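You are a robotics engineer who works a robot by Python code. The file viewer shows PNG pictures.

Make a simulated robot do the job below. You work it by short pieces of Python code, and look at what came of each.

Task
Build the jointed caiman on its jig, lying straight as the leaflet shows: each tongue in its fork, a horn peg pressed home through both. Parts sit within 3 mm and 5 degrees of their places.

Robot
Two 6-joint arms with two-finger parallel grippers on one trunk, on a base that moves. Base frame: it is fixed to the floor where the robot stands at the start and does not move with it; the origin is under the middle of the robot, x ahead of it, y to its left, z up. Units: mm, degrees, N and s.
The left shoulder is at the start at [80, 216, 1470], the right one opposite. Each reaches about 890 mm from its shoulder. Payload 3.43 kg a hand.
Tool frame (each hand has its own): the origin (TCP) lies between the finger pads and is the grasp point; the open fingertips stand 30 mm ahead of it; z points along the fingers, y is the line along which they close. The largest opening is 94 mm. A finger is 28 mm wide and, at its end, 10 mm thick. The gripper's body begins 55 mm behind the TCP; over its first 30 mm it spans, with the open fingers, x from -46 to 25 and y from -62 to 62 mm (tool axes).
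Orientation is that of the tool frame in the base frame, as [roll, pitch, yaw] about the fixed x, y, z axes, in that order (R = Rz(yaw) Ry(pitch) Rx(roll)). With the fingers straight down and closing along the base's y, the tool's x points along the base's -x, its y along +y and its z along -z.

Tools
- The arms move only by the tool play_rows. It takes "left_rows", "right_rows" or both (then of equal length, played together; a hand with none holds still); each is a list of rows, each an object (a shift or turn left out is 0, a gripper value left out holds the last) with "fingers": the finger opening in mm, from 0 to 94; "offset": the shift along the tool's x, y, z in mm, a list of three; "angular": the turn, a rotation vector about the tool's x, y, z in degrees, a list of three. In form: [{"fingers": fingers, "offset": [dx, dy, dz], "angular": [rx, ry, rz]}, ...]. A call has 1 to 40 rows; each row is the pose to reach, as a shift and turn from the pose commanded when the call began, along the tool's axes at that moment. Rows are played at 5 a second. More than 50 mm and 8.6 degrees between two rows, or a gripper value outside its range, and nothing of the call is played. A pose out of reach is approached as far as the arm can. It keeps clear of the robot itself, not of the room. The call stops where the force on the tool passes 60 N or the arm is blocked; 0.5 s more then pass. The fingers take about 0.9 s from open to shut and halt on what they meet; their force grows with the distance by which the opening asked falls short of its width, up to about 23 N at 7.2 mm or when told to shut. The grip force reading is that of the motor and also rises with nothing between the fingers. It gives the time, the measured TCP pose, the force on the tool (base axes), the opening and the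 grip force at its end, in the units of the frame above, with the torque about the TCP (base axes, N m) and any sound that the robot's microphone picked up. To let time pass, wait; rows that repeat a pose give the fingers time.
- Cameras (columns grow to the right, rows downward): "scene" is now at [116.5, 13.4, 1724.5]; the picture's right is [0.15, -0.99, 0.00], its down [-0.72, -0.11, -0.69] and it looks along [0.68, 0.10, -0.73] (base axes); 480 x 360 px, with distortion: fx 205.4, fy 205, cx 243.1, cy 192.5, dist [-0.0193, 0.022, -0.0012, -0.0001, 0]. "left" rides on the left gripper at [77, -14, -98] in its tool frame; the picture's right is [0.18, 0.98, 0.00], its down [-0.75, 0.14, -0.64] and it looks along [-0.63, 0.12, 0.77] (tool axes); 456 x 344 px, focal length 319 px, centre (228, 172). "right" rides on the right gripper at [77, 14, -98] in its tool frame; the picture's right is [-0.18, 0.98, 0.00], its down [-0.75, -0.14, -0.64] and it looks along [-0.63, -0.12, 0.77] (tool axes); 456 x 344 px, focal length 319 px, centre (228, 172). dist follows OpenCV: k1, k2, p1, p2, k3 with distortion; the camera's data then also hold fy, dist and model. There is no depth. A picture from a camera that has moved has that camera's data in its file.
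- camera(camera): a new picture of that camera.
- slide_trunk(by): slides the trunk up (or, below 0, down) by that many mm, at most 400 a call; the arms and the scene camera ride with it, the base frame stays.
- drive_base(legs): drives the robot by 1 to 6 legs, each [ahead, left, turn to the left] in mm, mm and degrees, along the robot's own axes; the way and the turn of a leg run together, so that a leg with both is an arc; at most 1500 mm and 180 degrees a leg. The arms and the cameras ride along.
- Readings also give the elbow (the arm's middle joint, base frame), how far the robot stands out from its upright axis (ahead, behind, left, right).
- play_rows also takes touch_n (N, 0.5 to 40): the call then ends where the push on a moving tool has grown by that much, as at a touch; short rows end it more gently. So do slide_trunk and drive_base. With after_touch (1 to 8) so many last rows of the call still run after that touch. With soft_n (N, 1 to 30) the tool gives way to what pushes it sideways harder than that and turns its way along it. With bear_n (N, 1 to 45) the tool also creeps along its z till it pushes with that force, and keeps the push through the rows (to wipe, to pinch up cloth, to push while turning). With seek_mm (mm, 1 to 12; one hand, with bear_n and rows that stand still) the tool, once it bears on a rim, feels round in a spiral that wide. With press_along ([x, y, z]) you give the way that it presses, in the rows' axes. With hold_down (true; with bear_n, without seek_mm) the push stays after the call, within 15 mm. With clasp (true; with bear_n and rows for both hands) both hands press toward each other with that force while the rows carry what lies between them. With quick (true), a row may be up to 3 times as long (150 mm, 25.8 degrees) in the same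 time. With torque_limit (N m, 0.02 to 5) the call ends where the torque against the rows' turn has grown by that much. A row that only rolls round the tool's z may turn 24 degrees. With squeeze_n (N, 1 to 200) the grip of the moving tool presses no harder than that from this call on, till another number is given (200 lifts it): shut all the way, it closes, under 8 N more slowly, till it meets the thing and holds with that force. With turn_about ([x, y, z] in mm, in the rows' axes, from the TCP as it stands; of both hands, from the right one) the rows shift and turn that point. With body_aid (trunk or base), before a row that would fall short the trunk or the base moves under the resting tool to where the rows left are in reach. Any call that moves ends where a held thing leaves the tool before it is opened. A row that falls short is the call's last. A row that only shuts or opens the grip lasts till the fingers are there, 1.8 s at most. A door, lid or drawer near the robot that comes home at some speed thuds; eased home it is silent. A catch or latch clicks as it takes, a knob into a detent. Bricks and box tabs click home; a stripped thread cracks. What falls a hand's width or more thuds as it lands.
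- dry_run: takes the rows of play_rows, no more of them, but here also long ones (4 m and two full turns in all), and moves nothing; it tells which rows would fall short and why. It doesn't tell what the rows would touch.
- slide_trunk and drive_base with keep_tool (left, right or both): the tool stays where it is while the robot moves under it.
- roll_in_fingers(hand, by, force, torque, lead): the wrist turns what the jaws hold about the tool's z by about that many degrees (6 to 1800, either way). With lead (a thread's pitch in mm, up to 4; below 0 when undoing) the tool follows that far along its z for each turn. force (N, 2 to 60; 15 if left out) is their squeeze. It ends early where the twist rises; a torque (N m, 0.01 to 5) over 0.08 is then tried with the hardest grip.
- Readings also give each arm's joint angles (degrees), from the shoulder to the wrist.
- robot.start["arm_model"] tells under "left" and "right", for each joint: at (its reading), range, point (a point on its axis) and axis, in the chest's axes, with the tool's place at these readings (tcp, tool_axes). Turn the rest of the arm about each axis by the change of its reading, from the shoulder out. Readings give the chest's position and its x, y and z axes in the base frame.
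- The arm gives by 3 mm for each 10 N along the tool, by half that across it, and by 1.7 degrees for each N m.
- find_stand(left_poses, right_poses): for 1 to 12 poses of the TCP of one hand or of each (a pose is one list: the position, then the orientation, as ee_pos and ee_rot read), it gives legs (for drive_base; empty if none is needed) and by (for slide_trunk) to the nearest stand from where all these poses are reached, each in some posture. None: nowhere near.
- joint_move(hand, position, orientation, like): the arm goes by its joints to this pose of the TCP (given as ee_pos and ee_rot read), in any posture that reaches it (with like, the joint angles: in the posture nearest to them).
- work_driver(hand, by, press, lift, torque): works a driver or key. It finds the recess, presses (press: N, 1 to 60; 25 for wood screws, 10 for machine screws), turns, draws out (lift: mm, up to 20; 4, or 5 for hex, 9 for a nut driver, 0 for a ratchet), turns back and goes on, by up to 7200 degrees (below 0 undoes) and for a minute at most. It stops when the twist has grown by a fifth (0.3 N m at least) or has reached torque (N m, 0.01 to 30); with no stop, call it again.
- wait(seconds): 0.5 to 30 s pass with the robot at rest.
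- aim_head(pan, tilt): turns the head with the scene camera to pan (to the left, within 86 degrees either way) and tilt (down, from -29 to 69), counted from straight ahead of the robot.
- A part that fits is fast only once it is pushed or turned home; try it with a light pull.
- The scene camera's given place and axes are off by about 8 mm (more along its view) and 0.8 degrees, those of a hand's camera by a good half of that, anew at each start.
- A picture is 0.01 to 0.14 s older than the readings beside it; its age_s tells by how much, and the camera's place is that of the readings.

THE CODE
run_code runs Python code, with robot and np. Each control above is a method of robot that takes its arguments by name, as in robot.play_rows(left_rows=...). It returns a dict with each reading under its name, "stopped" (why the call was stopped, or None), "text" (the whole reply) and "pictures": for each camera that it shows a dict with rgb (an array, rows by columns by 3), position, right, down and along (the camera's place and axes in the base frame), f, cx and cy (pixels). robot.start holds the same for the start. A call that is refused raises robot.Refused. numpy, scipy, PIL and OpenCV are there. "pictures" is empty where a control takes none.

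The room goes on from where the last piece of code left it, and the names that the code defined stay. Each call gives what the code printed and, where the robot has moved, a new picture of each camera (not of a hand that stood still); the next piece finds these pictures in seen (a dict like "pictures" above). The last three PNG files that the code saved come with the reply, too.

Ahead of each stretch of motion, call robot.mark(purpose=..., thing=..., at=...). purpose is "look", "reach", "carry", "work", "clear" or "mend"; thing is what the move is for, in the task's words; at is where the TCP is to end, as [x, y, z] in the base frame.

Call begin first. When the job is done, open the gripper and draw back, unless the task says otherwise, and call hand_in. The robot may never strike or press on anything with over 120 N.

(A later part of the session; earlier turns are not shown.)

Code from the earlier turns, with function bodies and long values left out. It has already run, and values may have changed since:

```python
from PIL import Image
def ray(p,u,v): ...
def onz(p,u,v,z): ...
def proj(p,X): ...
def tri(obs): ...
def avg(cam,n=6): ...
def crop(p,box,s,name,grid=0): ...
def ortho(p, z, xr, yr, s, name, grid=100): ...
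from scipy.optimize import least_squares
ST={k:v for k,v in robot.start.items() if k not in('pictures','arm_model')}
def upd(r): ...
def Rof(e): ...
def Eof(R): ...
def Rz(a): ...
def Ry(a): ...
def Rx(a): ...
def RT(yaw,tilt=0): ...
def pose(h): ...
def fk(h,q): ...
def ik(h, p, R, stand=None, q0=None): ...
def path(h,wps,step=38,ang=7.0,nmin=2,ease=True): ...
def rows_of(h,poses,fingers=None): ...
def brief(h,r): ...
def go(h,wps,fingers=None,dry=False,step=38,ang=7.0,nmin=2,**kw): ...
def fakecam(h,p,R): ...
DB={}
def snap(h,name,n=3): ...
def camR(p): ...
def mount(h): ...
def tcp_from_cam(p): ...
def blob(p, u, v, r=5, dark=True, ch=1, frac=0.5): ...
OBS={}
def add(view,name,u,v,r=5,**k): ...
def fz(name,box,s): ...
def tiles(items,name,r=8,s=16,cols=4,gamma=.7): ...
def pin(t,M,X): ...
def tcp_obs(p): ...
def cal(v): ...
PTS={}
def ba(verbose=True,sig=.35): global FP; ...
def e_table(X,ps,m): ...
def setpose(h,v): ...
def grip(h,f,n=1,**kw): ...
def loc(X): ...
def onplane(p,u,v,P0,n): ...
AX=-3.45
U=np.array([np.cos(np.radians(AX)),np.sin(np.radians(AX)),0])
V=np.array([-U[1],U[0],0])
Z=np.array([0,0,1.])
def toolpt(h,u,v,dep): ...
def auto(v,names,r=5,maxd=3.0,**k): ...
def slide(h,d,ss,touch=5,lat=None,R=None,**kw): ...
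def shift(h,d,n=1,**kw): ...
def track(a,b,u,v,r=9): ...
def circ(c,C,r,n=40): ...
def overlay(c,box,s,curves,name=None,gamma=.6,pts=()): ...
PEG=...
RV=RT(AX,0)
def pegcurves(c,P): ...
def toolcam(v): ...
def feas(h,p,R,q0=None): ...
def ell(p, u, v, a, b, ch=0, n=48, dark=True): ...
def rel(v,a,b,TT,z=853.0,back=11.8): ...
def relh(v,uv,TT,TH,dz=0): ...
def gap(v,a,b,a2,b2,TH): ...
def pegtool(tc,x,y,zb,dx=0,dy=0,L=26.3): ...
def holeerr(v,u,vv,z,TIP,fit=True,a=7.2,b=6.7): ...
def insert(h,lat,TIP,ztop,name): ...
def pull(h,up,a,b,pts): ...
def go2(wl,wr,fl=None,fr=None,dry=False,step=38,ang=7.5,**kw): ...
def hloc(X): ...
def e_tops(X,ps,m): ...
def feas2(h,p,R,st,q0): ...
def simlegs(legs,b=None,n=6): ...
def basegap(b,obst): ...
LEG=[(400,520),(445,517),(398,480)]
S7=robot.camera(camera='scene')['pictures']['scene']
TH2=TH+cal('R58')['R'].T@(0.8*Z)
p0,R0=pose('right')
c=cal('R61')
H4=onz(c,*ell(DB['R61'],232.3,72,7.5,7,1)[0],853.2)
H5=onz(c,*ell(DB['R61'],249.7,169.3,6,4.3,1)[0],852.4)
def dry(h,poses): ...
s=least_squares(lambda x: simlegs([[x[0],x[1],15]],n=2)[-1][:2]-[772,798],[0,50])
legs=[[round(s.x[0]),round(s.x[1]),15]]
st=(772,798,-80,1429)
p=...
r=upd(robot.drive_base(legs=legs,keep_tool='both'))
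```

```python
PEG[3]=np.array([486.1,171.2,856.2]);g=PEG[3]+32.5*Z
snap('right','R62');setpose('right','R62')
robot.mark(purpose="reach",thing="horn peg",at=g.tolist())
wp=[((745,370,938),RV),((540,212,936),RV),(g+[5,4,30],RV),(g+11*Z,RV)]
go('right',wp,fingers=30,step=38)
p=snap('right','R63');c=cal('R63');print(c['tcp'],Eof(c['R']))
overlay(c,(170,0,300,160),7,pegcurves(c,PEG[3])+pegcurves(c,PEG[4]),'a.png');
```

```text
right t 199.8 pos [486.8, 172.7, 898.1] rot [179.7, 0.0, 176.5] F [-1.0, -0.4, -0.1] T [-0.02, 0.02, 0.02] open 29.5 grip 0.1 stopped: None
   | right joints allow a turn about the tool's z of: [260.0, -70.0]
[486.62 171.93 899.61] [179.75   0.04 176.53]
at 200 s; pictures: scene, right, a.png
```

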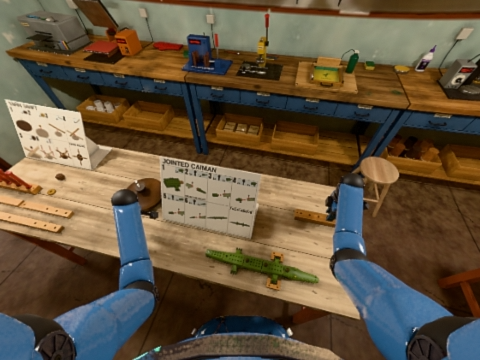

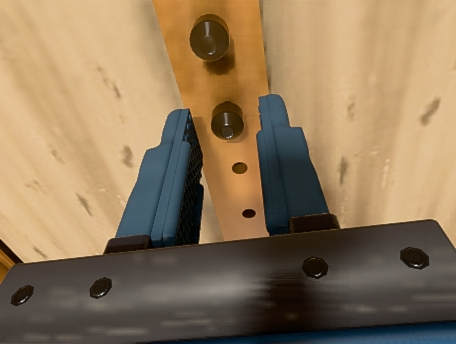

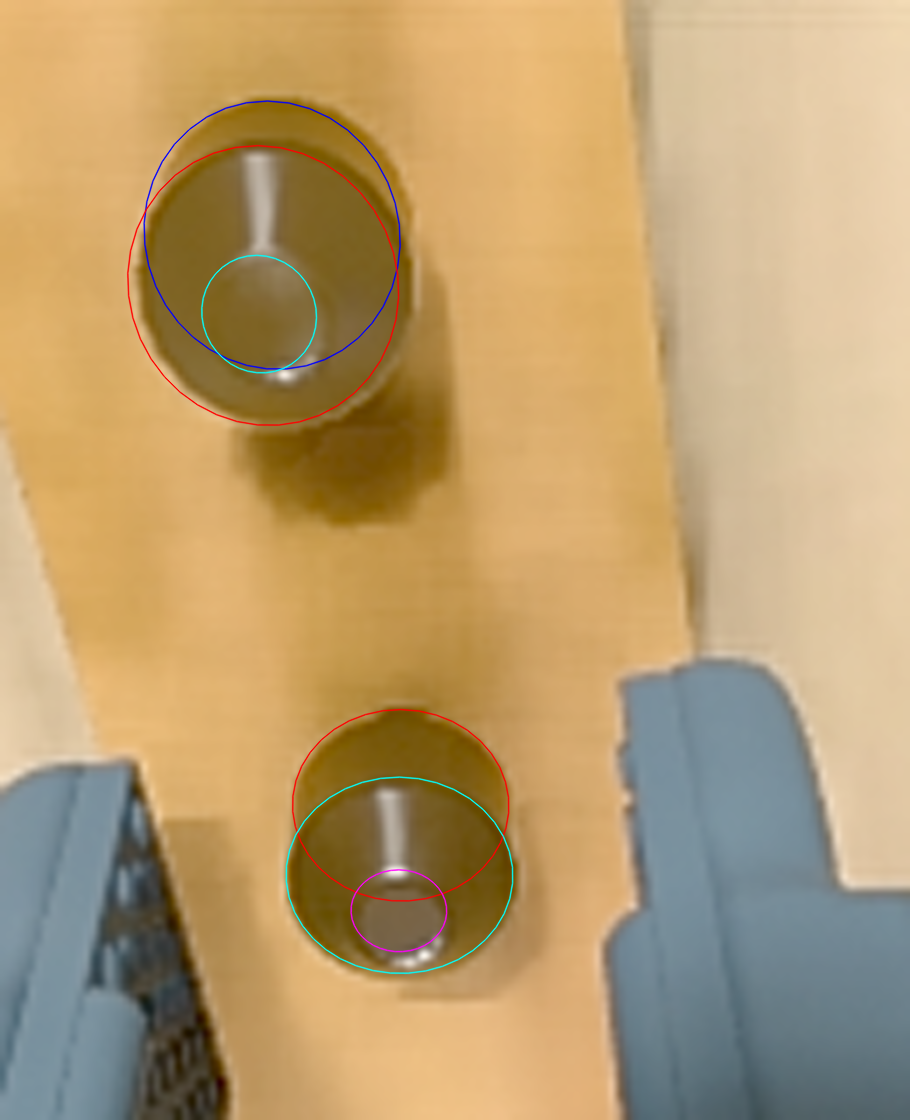

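```python
setpose('right','R63')
go('right',[((486.3,171.5,889.2),RV)],step=6)
p=snap('right','R64');c=cal('R64');print(c['tcp'])
assert abs(c['tcp'][2]-889)<1.8
grip('right',0)
snap('right','R65');setpose('right','R65');p0,_=pose('right')
robot.mark(purpose="carry",thing="horn peg",at=[H4[0],H4[1],936])
go('right',[(p0+16*Z,RV),(p0+38*Z,RV),(p0+[32,26,54],RV),((745,372,950),RV),((H4[0]-25,H4[1]-6,946),RV),((H4[0],H4[1],936),RV)],step=34)
p=snap('right','R66');c=cal('R66');print(c['tcp'],Eof(c['R']))
tc=toolcam('R66');print(proj(tc,[(0,0,33),(0,0,59.3)]))
overlay(c,(195,60,260,160),10,[circ(c,H4,4.2)]+pegtool(tc,0,0,33,0,0),'a.png');print(proj(c,H4))
```

```text
right t 200.7 pos [486.2, 171.4, 889.2] rot [-179.7, 0.1, 176.5] F [-0.2, 0.5, -0.7] T [0.01, 0.01, 0.03] open 29.5 grip 0.1 stopped: None
   | right joints allow a turn about the tool's z of: [260.0, -70.0]
[485.97 171.02 889.35]
right t 201.5 pos [486.2, 171.3, 889.5] rot [-179.7, 0.1, 176.5] F [-0.4, -0.2, -0.3] T [-0.01, 0.03, -0.04] open 14.6 grip 22.8 stopped: None
   | left_mean force: [0.03, 0.01, -0.05]
   | right_mean force: [0.26, -0.15, -0.09]
   | right joints allow a turn about the tool's z of: [260.0, -70.0]
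right t 205.4 pos [900.0, 423.8, 932.9] rot [179.9, -0.1, 176.7] F [0.0, -0.3, -0.2] T [0.02, 0.02, 0.0] open 14.6 grip 23.2 stopped: None
   | right joints allow a turn about the tool's z of: [200.0, -130.0]
[900.6  423.49 932.96] [179.91  -0.06 176.52]
[[228.53 126.41]
 [228.96 100.75]]
[[225.55  85.93]]
at 205 s; pictures: scene, right, a.png
```

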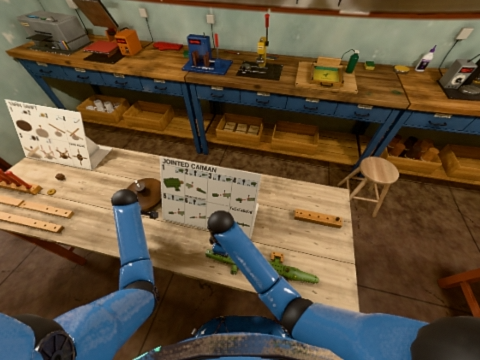

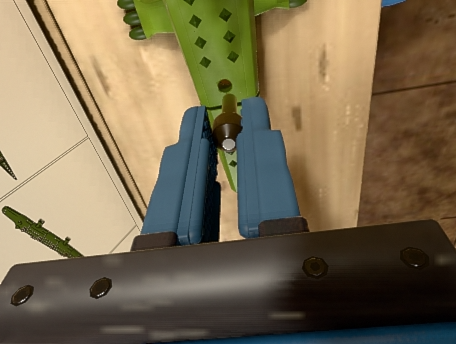

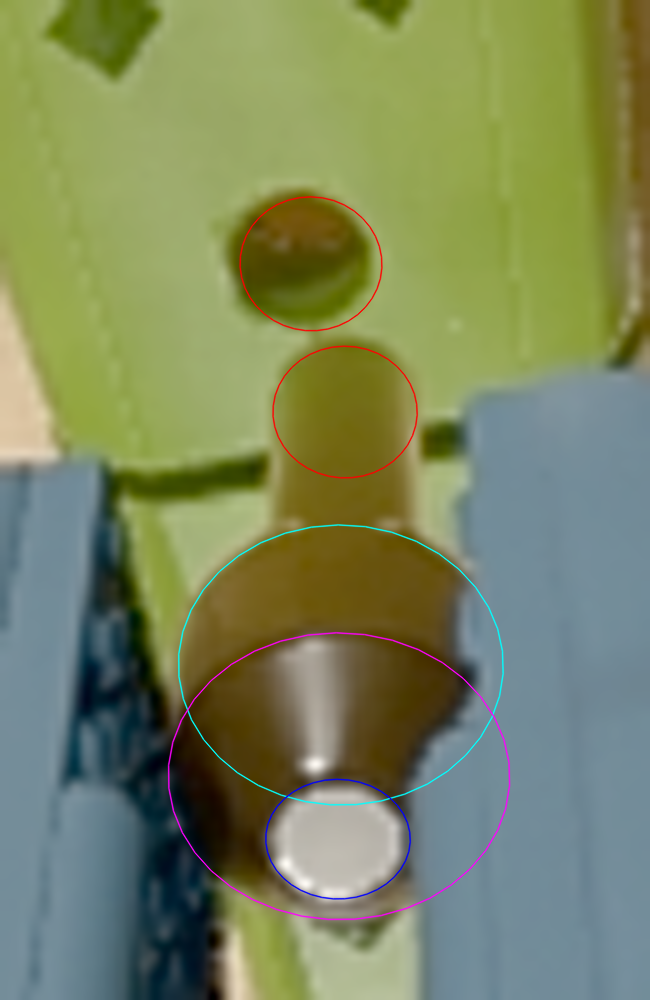

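```python
TIP=np.array([.3,.15,63.])
H=holeerr('R66',224.4,85.1,853.2,TIP,fit=False)
setpose('right','R66');T=cal('R66')['tcp']+cal('R66')['R']@TIP
d=H+4.5*Z-T;d[:2]-=np.sign(d[:2])*np.minimum(np.abs(d[:2])*.5,.7)
p0,R0=pose('right');go('right',[(p0+d,R0)],step=6)
p=snap('right','R67');c=cal('R67');print(c['tcp'],Eof(c['R']),'tip',c['tcp']+c['R']@TIP)
overlay(c,(195,60,260,130),14,[circ(c,H,4.2),circ(c,c['tcp']+c['R']@(TIP-[0,0,3.7]),3.9)],'a.png');print(proj(c,H))
```

```text
px (224.4, 85.1) hole [900.15 420.78 853.2 ] tip [900.25 423.76 869.96] hole-tip [ -0.09  -2.98 -16.76]
right t 206.4 pos [900.2, 421.6, 921.6] rot [179.8, -0.2, 176.7] F [-0.1, -0.8, 0.2] T [-0.01, -0.02, -0.02] open 14.6 grip 22.7 stopped: None
   | right joints allow a turn about the tool's z of: [200.0, -130.0]
[900.76 420.71 922.47] [179.8   -0.07 176.59] tip [900.4  421.1  859.48]
[[228.57  91.74]]
at 206 s; pictures: scene, right, a.png
```

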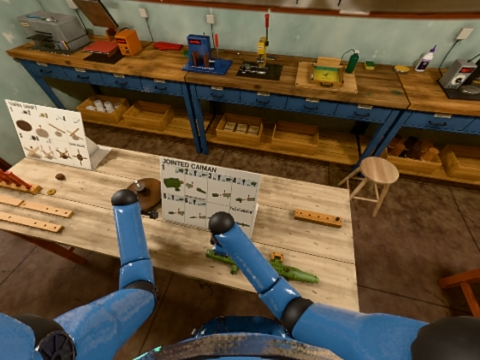

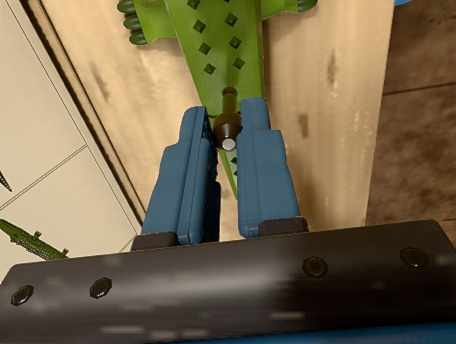

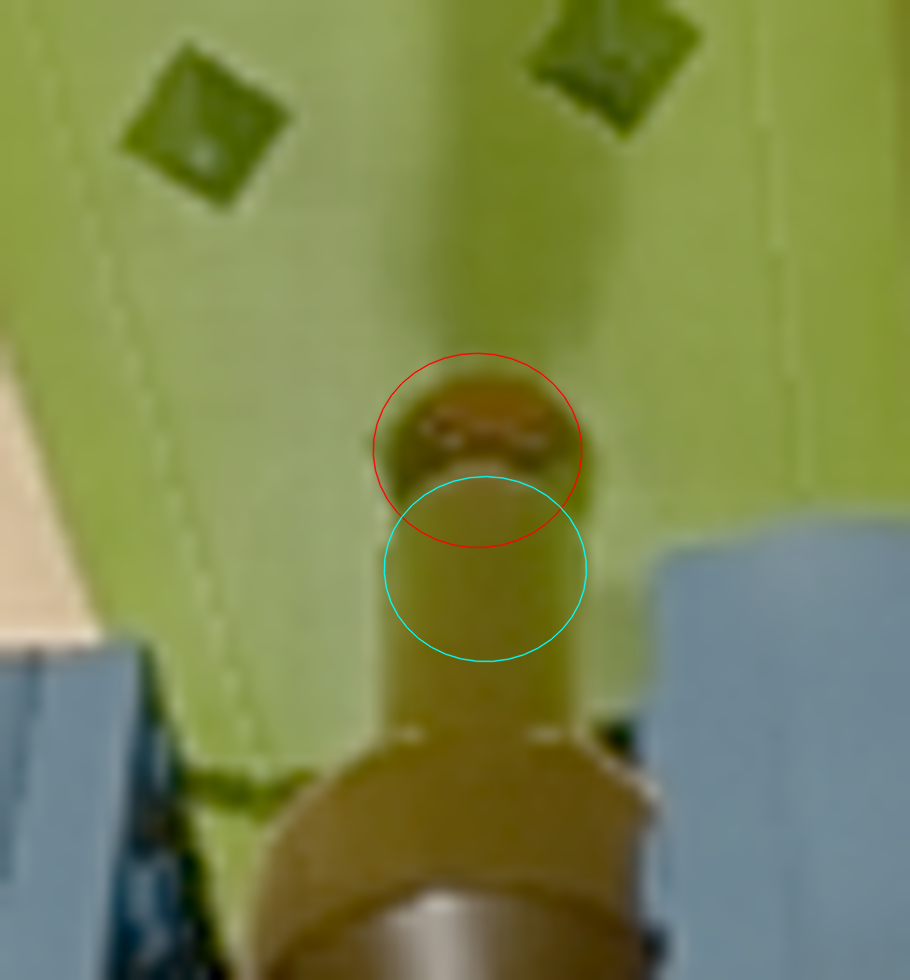

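```python
H=holeerr('R67',229.3,93.2,853.2,TIP,fit=False)
setpose('right','R67')
robot.mark(purpose="work",thing="horn peg",at=[901,421,886])
r=insert('right',[.3,0,0],TIP,853.2,'')
p=snap('right','R68');c=cal('R68');print(c['tcp'],Eof(c['R']))
```

```text
px (229.3, 93.2) hole [901.11 420.97 853.2 ] tip [900.4  421.1  859.48] hole-tip [ 0.71 -0.13 -6.28]
right t 209.0 pos [899.5, 420.6, 900.3] rot [179.8, -0.2, 176.7] F [-1.0, 0.8, 2.8] T [0.02, 0.02, 0.02] open 14.6 grip 23.2 stopped: None
   | right joints allow a turn about the tool's z of: [200.0, -130.0]
right t 211.7 pos [900.4, 421.5, 884.7] rot [180.0, 0.0, 176.7] F [-2.7, 2.3, 22.2] T [0.08, 0.12, 0.03] open 15.0 grip 23.0 stopped: None
   | right joints allow a turn about the tool's z of: [200.0, -130.0]
   | heard: snap
[900.82 420.95 885.07] [179.99   0.12 176.66]
at 212 s; pictures: scene, right
```

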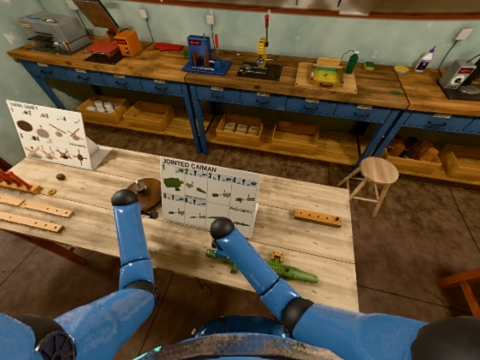

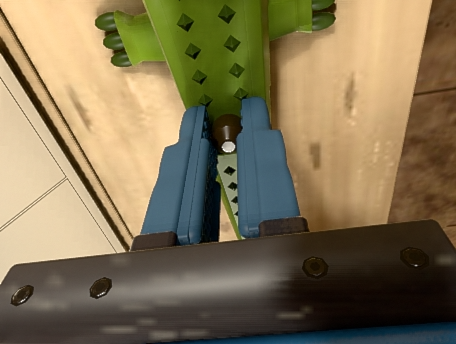

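```python
robot.mark(purpose="work",thing="horn peg",at=[900.8,421,887.5])
pull('right',12.0,'R68','R69',[('hips diamond',199,76),('hips diamond',236,69),('tail diamond',232,186),('hips toes',112,40),('table knot',315,153),('leaflet',67,181),('peg top',228,147)])
```

```text
right t 213.2 pos [901.6, 420.5, 886.9] rot [179.7, 0.2, 176.6] F [1.4, -1.2, -0.9] T [-0.02, -0.12, 0.02] open 14.8 grip 22.9 stopped: None
   | left_mean force: [-0.04, -0.16, -0.37]
   | right_mean force: [1.61, -0.16, -1.71]
   | right joints allow a turn about the tool's z of: [200.0, -130.0]
[900.82 420.95 885.07] [900.86 419.78 886.92]
hips diamond [-0.47 -0.66]
hips diamond [-0.55 -0.53]
tail diamond [ 0.44 -0.73]
hips toes [1.1  0.12]
table knot [ 0.31 -2.75]
leaflet [ 2.72 -2.19]
peg top [-0.04  0.02]
at 213 s; pictures: scene
```

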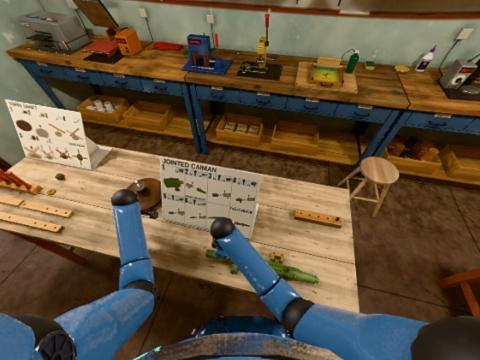

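```python
p0,R0=pose('right')
rows=rows_of('right',[(p0-Z*2.0+.5*V,R0)]*2);rows[1]['fingers']=30.
robot.mark(purpose="clear",thing="horn peg",at=[895,418,925])
r=upd(robot.play_rows(right_rows=rows));brief('right',r)
p=snap('left','L35');c=cal('L35')
for v in ('L34','L35'):
    e=ell(DB[v],228,46,8.3,7,0) if v=='L34' else None
    if e: add(v,'e_tongue',*e[0],r=0);print(e,onz(cal(v),*e[0],840.6))
c=cal('L34');et=onz(c,*OBS['e_tongue']['L34'],840.6)
A,B=onz(c,211.5,82.5,852),onz(c,239.5,84.5,852);print(A,B,np.linalg.norm(A-B),np.degrees(np.arctan2(*(B-A)[1::-1]))-90)
for z in (830,835,840,845): X=onz(c,218.5,143,z);print(z,X,np.degrees(np.arctan2(*(X-et)[1::-1])))
print(tri([(c,218.5,143),(S7,21.3,273)]))
crop(S7,(10,255,70,285),14,'a.png',5)
```

```text
right t 214.1 pos [901.2, 421.3, 884.6] rot [180.0, -0.4, 176.6] F [-0.6, 0.6, -0.1] T [0.01, 0.0, -0.02] open 29.6 grip 0.1 stopped: None
   | right joints allow a turn about the tool's z of: [200.0, -130.0]
(array([228.25,  46.43]), 13.979803085327148, 16.671710968017578) [1297.72  383.28  840.6 ]
[1313.67  378.17  852.  ] [1311.06  393.1   852.  ] 15.16512976302806 9.914954700440362
830 [1394.22  396.71  830.  ] 7.923066162003452
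835 [1387.67  395.72  835.  ] 7.876880857820598
840 [1381.13  394.74  840.  ] 7.823434470186055
845 [1374.58  393.75  845.  ] 7.760868689765877
(array([1413.12,  398.6 ,  818.19]), [array([-1.3,  2.2]), array([0.7, 0.3])])
at 214 s; pictures: scene, right, a.png
```

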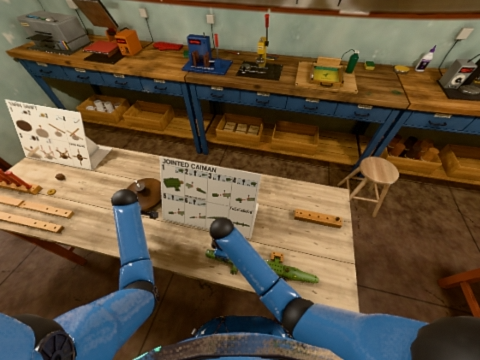

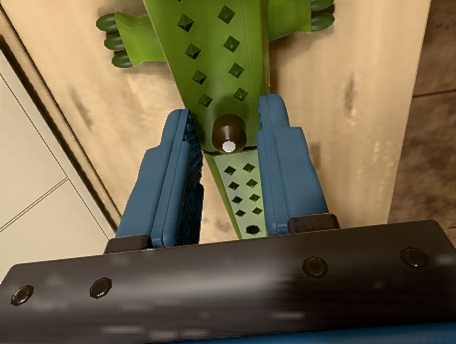

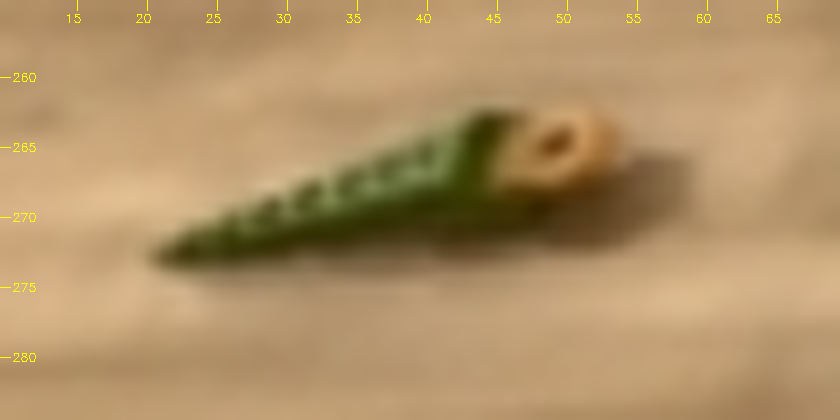

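```python
EY=8.0;eax=Rz(EY)[:,0];RE=RT(EY,0)
ge=et+eax*32;ge[2]=853.2
PEG[4]=np.array([446.4,173.5,856.2]);g=PEG[4]+32.5*Z
snap('right','R70');setpose('right','R70');setpose('left','L35');p0,R0=pose('right')
robot.mark(purpose="clear",thing="horn peg",at=[895,412,935])
go('right',[(p0+25*Z,RV),((893,408,938),RV)],step=28)
p=snap('right','R71');setpose('right','R71')
crop(p,(160,0,340,220),5,'c.png',10)
wr=[((740,362,940),RV),((500,215,936),RV),(g+[5,4,30],RV),(g+11*Z,RV)]
wl=[(ge+[-10,-1,42],RT(7,6)),(ge+18*Z,RE)]
robot.mark(purpose="reach",thing="caiman tail tip and last horn peg",at=ge.tolist())
go2(wl,wr,fl=44,fr=30)
p=snap('left','L36');c=cal('L36');print(c['tcp'],Eof(c['R']),proj(c,et))
overlay(c,(160,0,320,210),6,[circ(c,et,4.2)],'a.png',gamma=.9)
p=snap('right','R72');c=cal('R72');print(c['tcp'],Eof(c['R']))
overlay(c,(190,80,270,160),9,pegcurves(c,PEG[4]),'b.png');
```

```text
right t 215.3 pos [891.4, 408.3, 937.4] rot [179.8, 0.2, 176.6] F [0.1, -0.5, -0.2] T [-0.02, -0.05, -0.01] open 29.6 grip 0.1 stopped: None
   | right joints allow a turn about the tool's z of: [210.0, -130.0]
left t 218.9 pos [1329.9, 388.6, 871.1] rot [180.0, 0.2, -172.1] F [-0.5, 0.0, -1.1] T [0.02, -0.01, -0.01] open 43.9 grip 0.0 stopped: None
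   | left joints allow a turn about the tool's z of: [220.0, -110.0]
   | right joints allow a turn about the tool's z of: [270.0, -70.0]
right t 218.9 pos [447.2, 175.7, 899.5] rot [-179.7, 0.1, 176.7] F [0.5, -0.7, -0.2] T [-0.03, 0.0, 0.0] open 29.6 grip 0.0 stopped: None
   | left joints allow a turn about the tool's z of: [220.0, -110.0]
   | right joints allow a turn about the tool's z of: [270.0, -70.0]
[1329.45  388.97  870.6 ] [ 179.99    0.16 -172.03] [[237.38  64.84]]
[447.36 175.63 899.88] [-179.73    0.13  176.61]
at 219 s; pictures: scene, right, left, c.png, a.png, b.png
```

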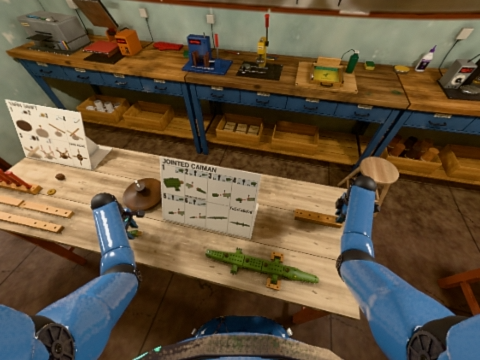

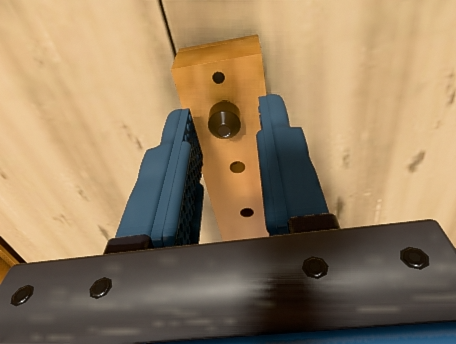

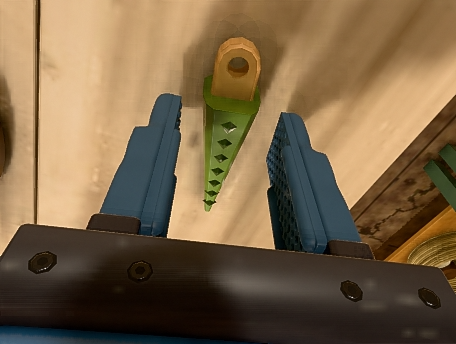

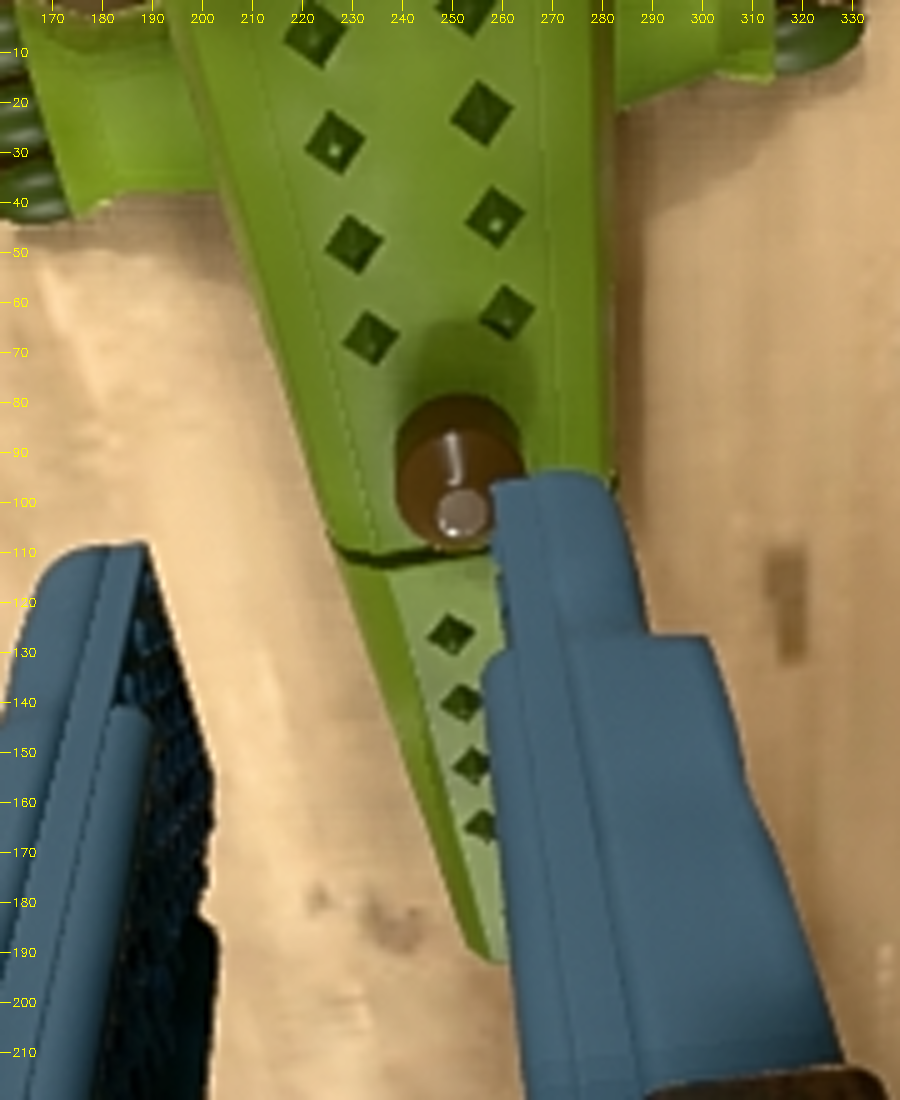

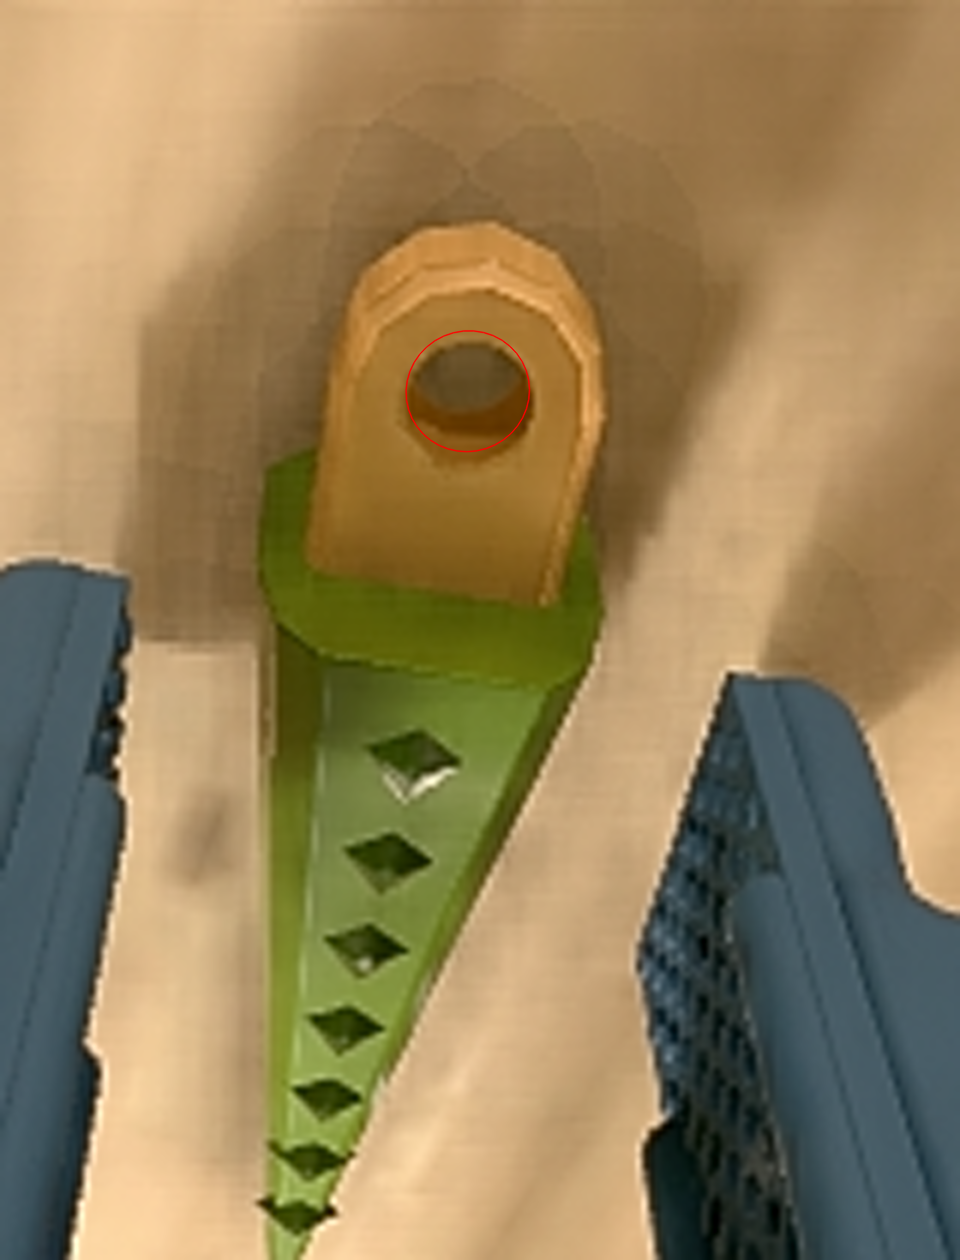

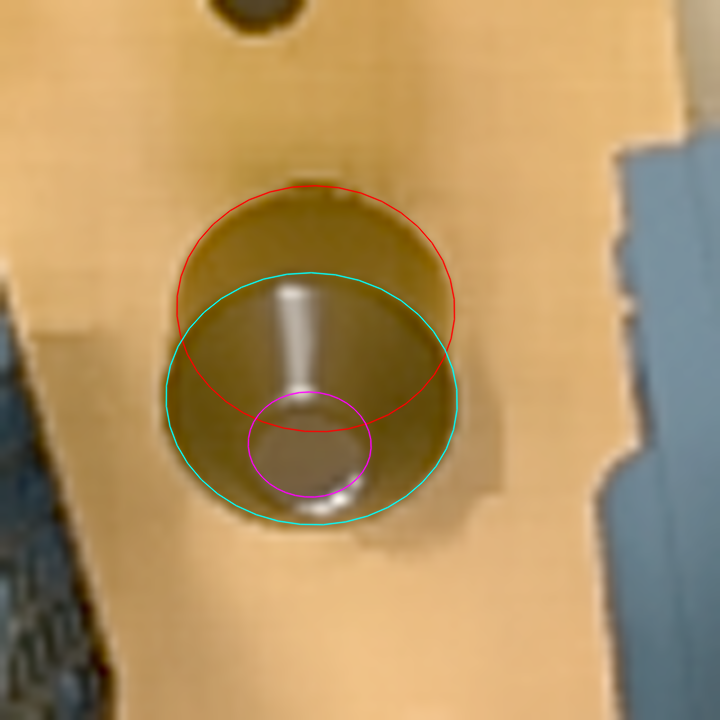

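```python
add('L36','e_tongue',237.8,66.5,r=0)
for n,a,b in [('e_fA',(211.3,82.3),(213.7,108.7)),('e_fB',(239.7,84.3),(251.3,114.5)),('e_d0',(224,91.7),(228.5,126.3)),('e_d6',(219,137.8),(209.2,201.3)),('e_d3',(220.7,118.2),(217.2,170.7))]:
    add('L34',n,*a,r=0);add('L36',n,*b,r=0)
ba(False)
for n in ('e_tongue','e_fA','e_fB','e_d0','e_d3','e_d6'): print(n,PTS[n],tri([(cal(v),*uv) for v,uv in OBS[n].items()])[1])
et=PTS['e_tongue'];EY=np.degrees(np.arctan2(*(PTS['e_d6']-et)[1::-1]));eax=Rz(EY)[:,0];print(EY,((PTS['e_fA']+PTS['e_fB'])/2-et)@eax)
RE=RT(EY,0);ge=et+eax*31.5;ge[2]=853.4
setpose('left','L36');setpose('right','R72')
go2([(ge,RE)],[((446.6,173.9,889.2),RV)],fl=40,fr=30,step=7)
snap('left','L37');snap('right','R73');print(ge,cal('L37')['tcp'],cal('R73')['tcp'])
assert abs(cal('R73')['tcp'][2]-889)<1.8 and abs(cal('L37')['tcp'][2]-853.4)<2
r=upd(robot.play_rows(left_rows=[{'fingers':0.}],right_rows=[{'fingers':0.}]));brief('left',r);brief('right',r)
snap('left','L38');snap('right','R74')
c=cal('L37');cu=[circ(c,et,4.2)];pp=proj(c,[PTS[n] for n in ('e_fA','e_fB','e_d0','e_d3','e_d6')]);print(proj(c,et),pp)
a=overlay(c,(170,20,300,245),5,cu,gamma=.9,pts=pp);c['rgb']=DB['L38']['rgb'];b=overlay(c,(170,20,300,245),5,cu,gamma=.9,pts=pp);Image.fromarray(np.hstack([a,b])).save('a.png')
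```

```text
e_tongue [1297.84  383.39  841.17] [array([-0.1, -0.1]), array([0.2, 0.1])]
e_fA [1312.44  377.92  853.86] [array([-0.3, -0.1]), array([0.3, 0.2])]
e_fB [1310.79  393.34  852.83] [array([0., 0.]), array([-0.1, -0. ])]
e_d0 [1320.29  386.63  850.73] [array([0.1, 0. ]), array([-0.1, -0.1])]
e_d3 [1353.08  391.18  841.44] [array([0.3, 0.2]), array([-0.4, -0.3])]
e_d6 [1383.85  395.49  833.62] [array([0.1, 0. ]), array([-0.1, -0.1])]
8.007578086550605 13.954580539328795
left t 220.0 pos [1328.4, 387.5, 853.5] rot [180.0, 0.2, -172.1] F [-0.8, 0.0, 0.4] T [0.01, 0.0, 0.0] open 39.6 grip 0.0 stopped: None
   | left joints allow a turn about the tool's z of: [220.0, -110.0]
   | right joints allow a turn about the tool's z of: [270.0, -70.0]
right t 220.0 pos [446.3, 173.0, 890.1] rot [179.8, 0.0, 176.6] F [0.3, 0.4, -0.6] T [0.0, 0.0, 0.02] open 29.6 grip 0.1 stopped: None
   | left joints allow a turn about the tool's z of: [220.0, -110.0]
   | right joints allow a turn about the tool's z of: [270.0, -70.0]
[1329.03  387.77  853.4 ] [1328.65  388.22  853.12] [446.15 172.35 890.43]
left t 221.0 pos [1328.4, 387.2, 853.3] rot [180.0, 0.2, -172.1] F [0.3, -1.4, 0.4] T [0.02, 0.0, -0.02] open 24.4 grip 23.3 stopped: None
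   | left_mean force: [0.06, -0.09, -0.13]
   | right_mean force: [-0.11, -0.15, -0.06]
   | left joints allow a turn about the tool's z of: [220.0, -110.0]
   | right joints allow a turn about the tool's z of: [270.0, -70.0]
right t 221.0 pos [446.2, 172.7, 889.8] rot [179.8, 0.0, 176.6] F [0.0, -0.5, -0.2] T [-0.02, -0.01, -0.01] open 14.8 grip 22.9 stopped: None
   | left_mean force: [0.06, -0.09, -0.13]
   | right_mean force: [-0.11, -0.15, -0.06]
   | left joints allow a turn about the tool's z of: [220.0, -110.0]
   | right joints allow a turn about the tool's z of: [270.0, -70.0]
[[240.13  87.03]] [[213.64 134.17]
 [254.87 139.77]
 [229.58 151.52]
 [216.85 194.73]
 [208.54 224.16]]
at 221 s; pictures: scene, right, left, a.png
```

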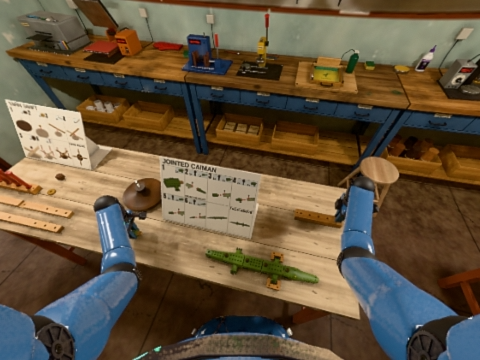

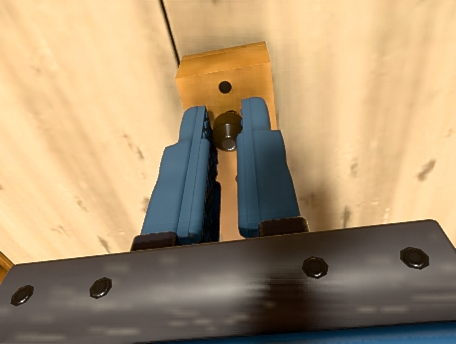

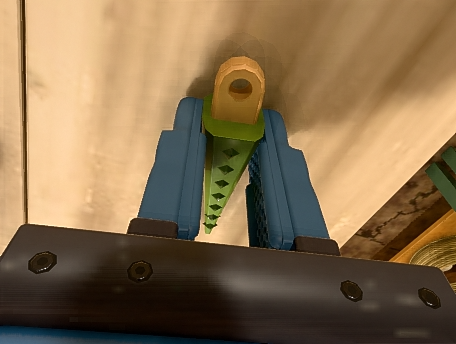

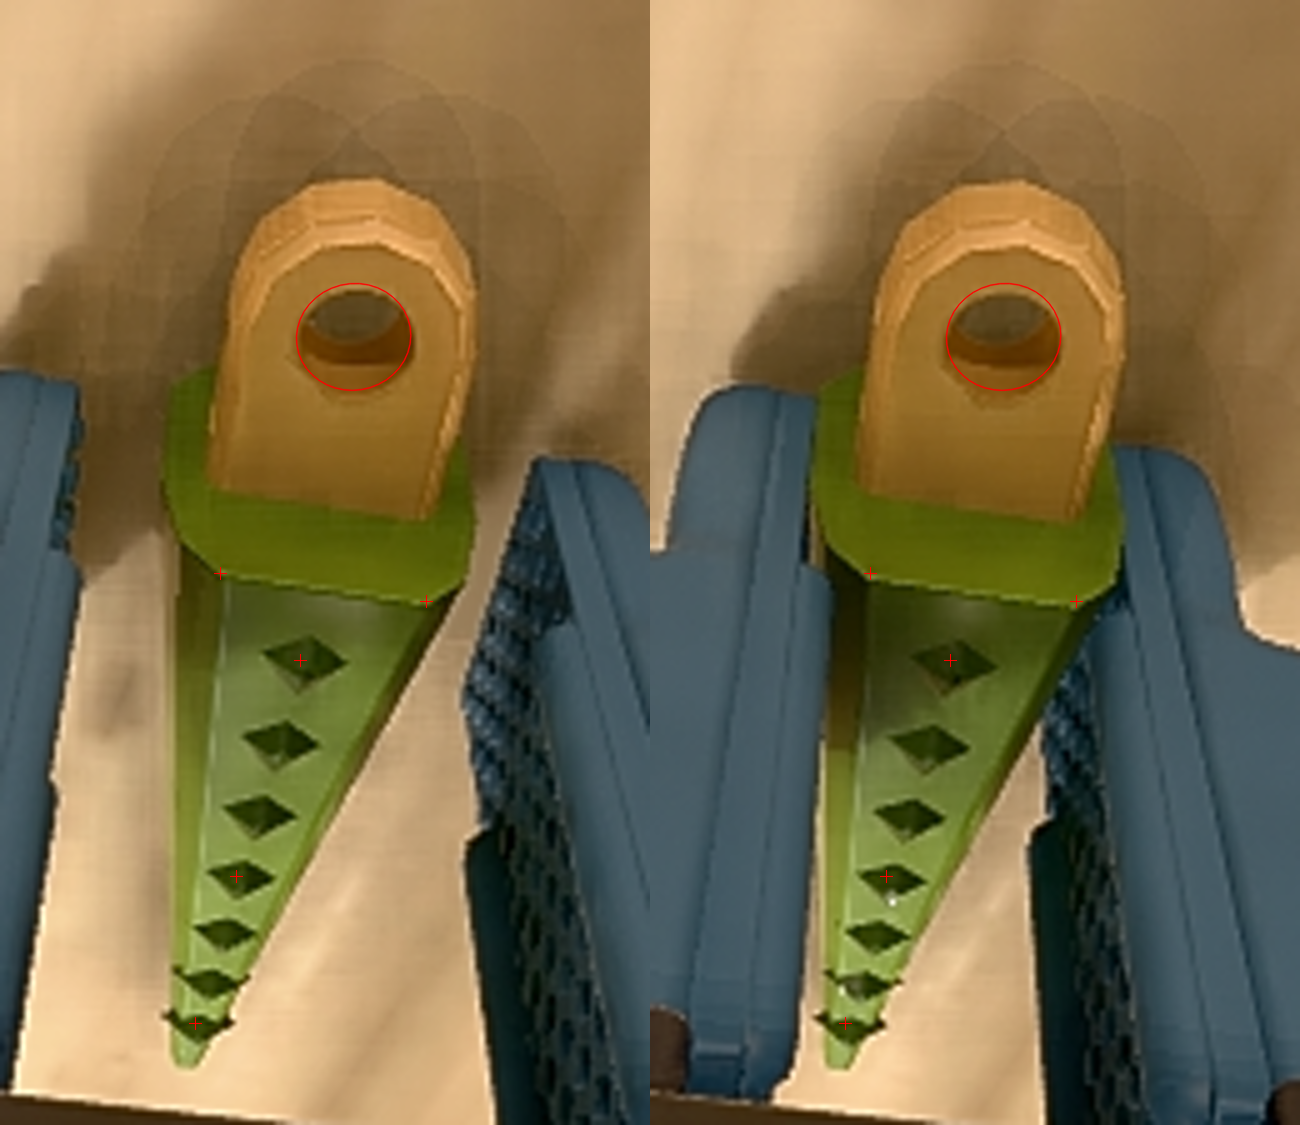

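```python
c=cal('L37');c['rgb']=DB['L38']['rgb']
e1=onz(c,240.3,89.2,841.0);e2=onz(c,209.6,225.0,833.6);yE=np.degrees(np.arctan2(*(e2-e1)[1::-1]));print(e1,e2,yE)
ET=c['R'].T@(e1-c['tcp']);EH=c['R'].T@(np.r_[e1[:2],852.5]-c['tcp']);RPE=Rz(AX-yE)@c['R'];ZE=c['tcp'][2];print(ET,Eof(RPE),ZE)
Pm=H5-RPE@ET;Pm[2]=ZE;print(Pm)
setpose('left','L38');setpose('right','R74');pl,Rl=pose('left');pr,_=pose('right')
wl=[(pl+22*Z,Rl),(pl+[-35,4,48],Rl),(Pm+70*U+42*Z,RPE),(Pm+33*U+18*Z,RPE),(Pm+31*U+6*Z,RPE)]
wr=[(pr+16*Z,RV),(pr+38*Z,RV),(pr+[30,24,54],RV),((690,345,950),RV)]
robot.mark(purpose="carry",thing="caiman tail tip",at=Pm.tolist())
go2(wl,wr,dry=True,step=30)
go2(wl,wr,step=30)
p=snap('left','L39');c=cal('L39');print(c['tcp'],Eof(c['R']),'tongue',c['tcp']+c['R']@ET)
overlay(c,(170,0,320,235),5,[circ(c,H5,4.2)],'a.png',gamma=.9,pts=[(240.3,89.2),(209.6,225)])
crop(p,(190,0,310,130),8,'b.png',10)
```

```text
[1298.7   383.77  841.  ] [1384.38  396.25  833.6 ] 8.289957628476163
[30.3  -0.27 12.05] [179.94   0.13 176.22] 853.1177215074738
[1006.79  415.1   853.12]
13 every row is in reach
left t 224.2 pos [1037.5, 411.5, 861.0] rot [-180.0, -0.1, 176.4] F [-0.6, -1.6, -0.1] T [0.01, 0.01, -0.02] open 24.4 grip 22.8 stopped: None
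   | left joints allow a turn about the tool's z of: [250.0, -90.0]
   | right joints allow a turn about the tool's z of: [240.0, -100.0]
right t 224.2 pos [690.6, 344.2, 947.2] rot [179.9, 0.0, 176.6] F [0.7, 1.4, 0.5] T [-0.02, 0.06, 0.04] open 14.8 grip 23.1 stopped: None
   | left joints allow a turn about the tool's z of: [250.0, -90.0]
   | right joints allow a turn about the tool's z of: [240.0, -100.0]
[1037.37  411.75  860.18] [-180.     -0.15  176.37] tongue [1007.08  413.39  848.21]
at 224 s; pictures: scene, right, left, a.png, b.png
```

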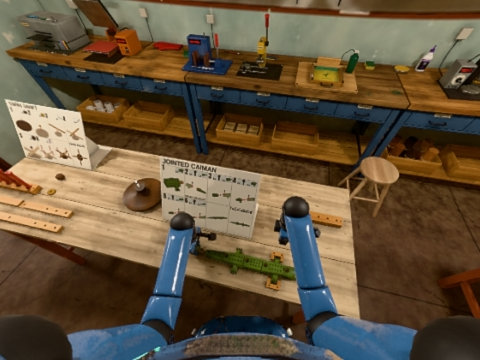

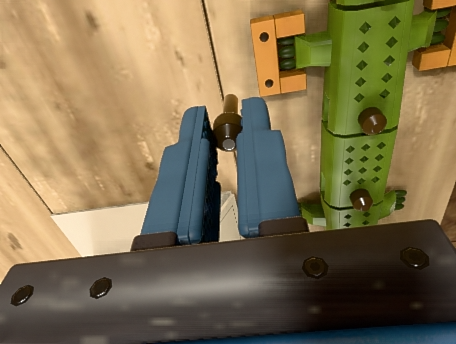

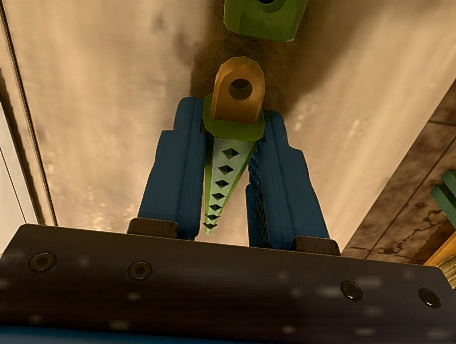

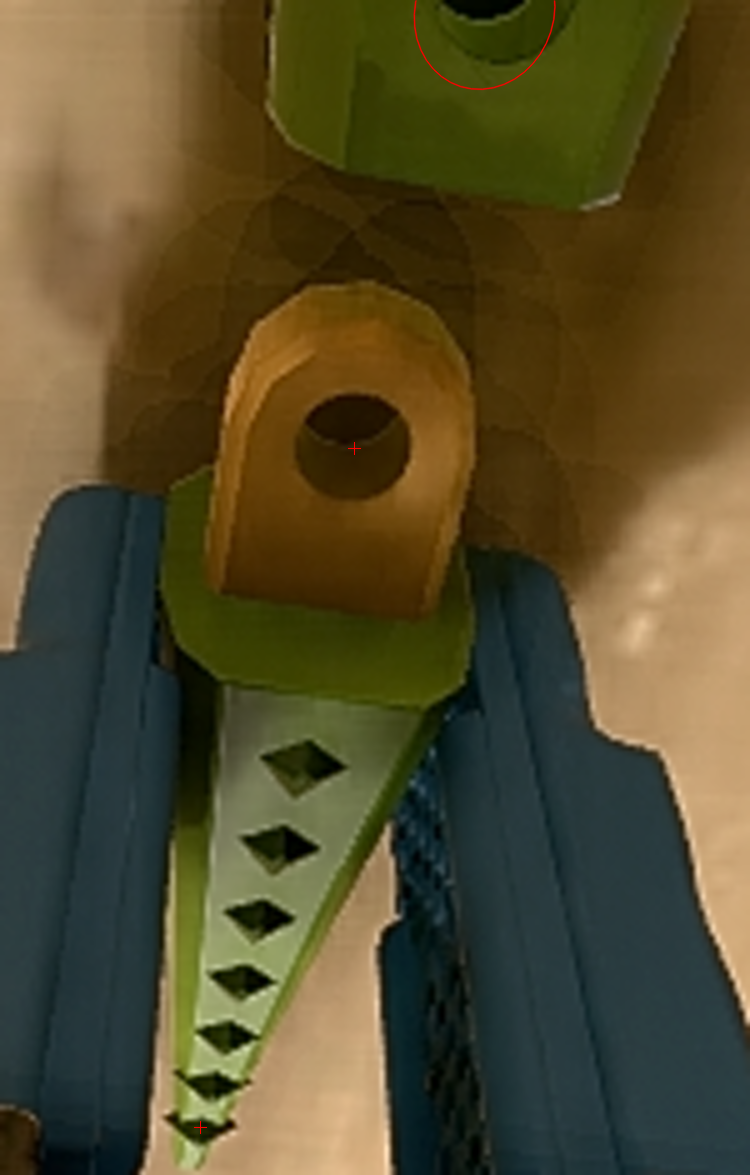

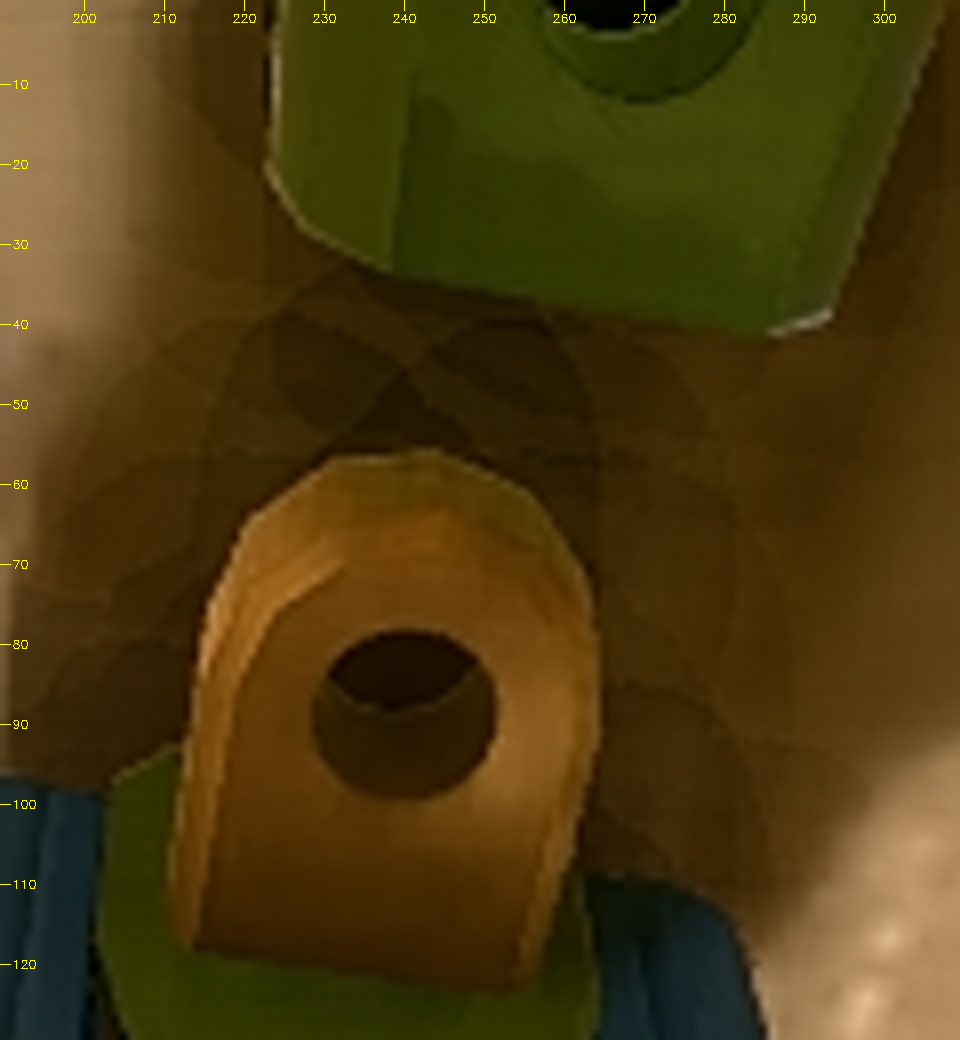

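```python
du,dv=rel('L39',(238.5,33.5),(286,41.5),ET,z=852.6,back=11.6)
setpose('left','L39');h=cal('L39')['tcp'][2]-ZE
r=slide('left',-Z,[h-5.2,h-3.4,h-2.2,h-1.2,h-.4,h+.4,h+1.2,h+2,h+2.8],touch=1.8,lat=-dv*V*.7-2*U)
p=snap('left','L40');c=cal('L40');print(c['tcp'],Eof(c['R']),ell(p,240.2,89,11.5,10.7,0))
crop(p,(190,0,310,130),8,'a.png',10)
```

```text
edge w 15.6 yaw -2.7 hole [975.13 418.22 852.6 ] tongue [1007.08  413.39  848.21] dU 32.19 dV -2.9
left t 226.6 pos [1034.9, 411.8, 852.7] rot [-180.0, 0.0, 176.4] F [0.1, 0.5, 1.3] T [0.02, -0.06, 0.01] open 24.4 grip 22.8 stopped: stopped in row 9 (left hand): the force on the tool changed by as much as was asked; the commanded pose now lies on the row's line, as far along as the tool got
   | left joints allow a turn about the tool's z of: [250.0, -90.0]
   | stopped in row 9 (left hand): the force on the tool changed by as much as was asked; the commanded pose now lies on the row's line, as far along as the tool got
[1035.29  413.66  852.26] [179.96  -0.1  176.43] (array([240.24,  88.66]), 21.699390411376953, 23.271543502807617)
at 227 s; pictures: scene, left, a.png
```

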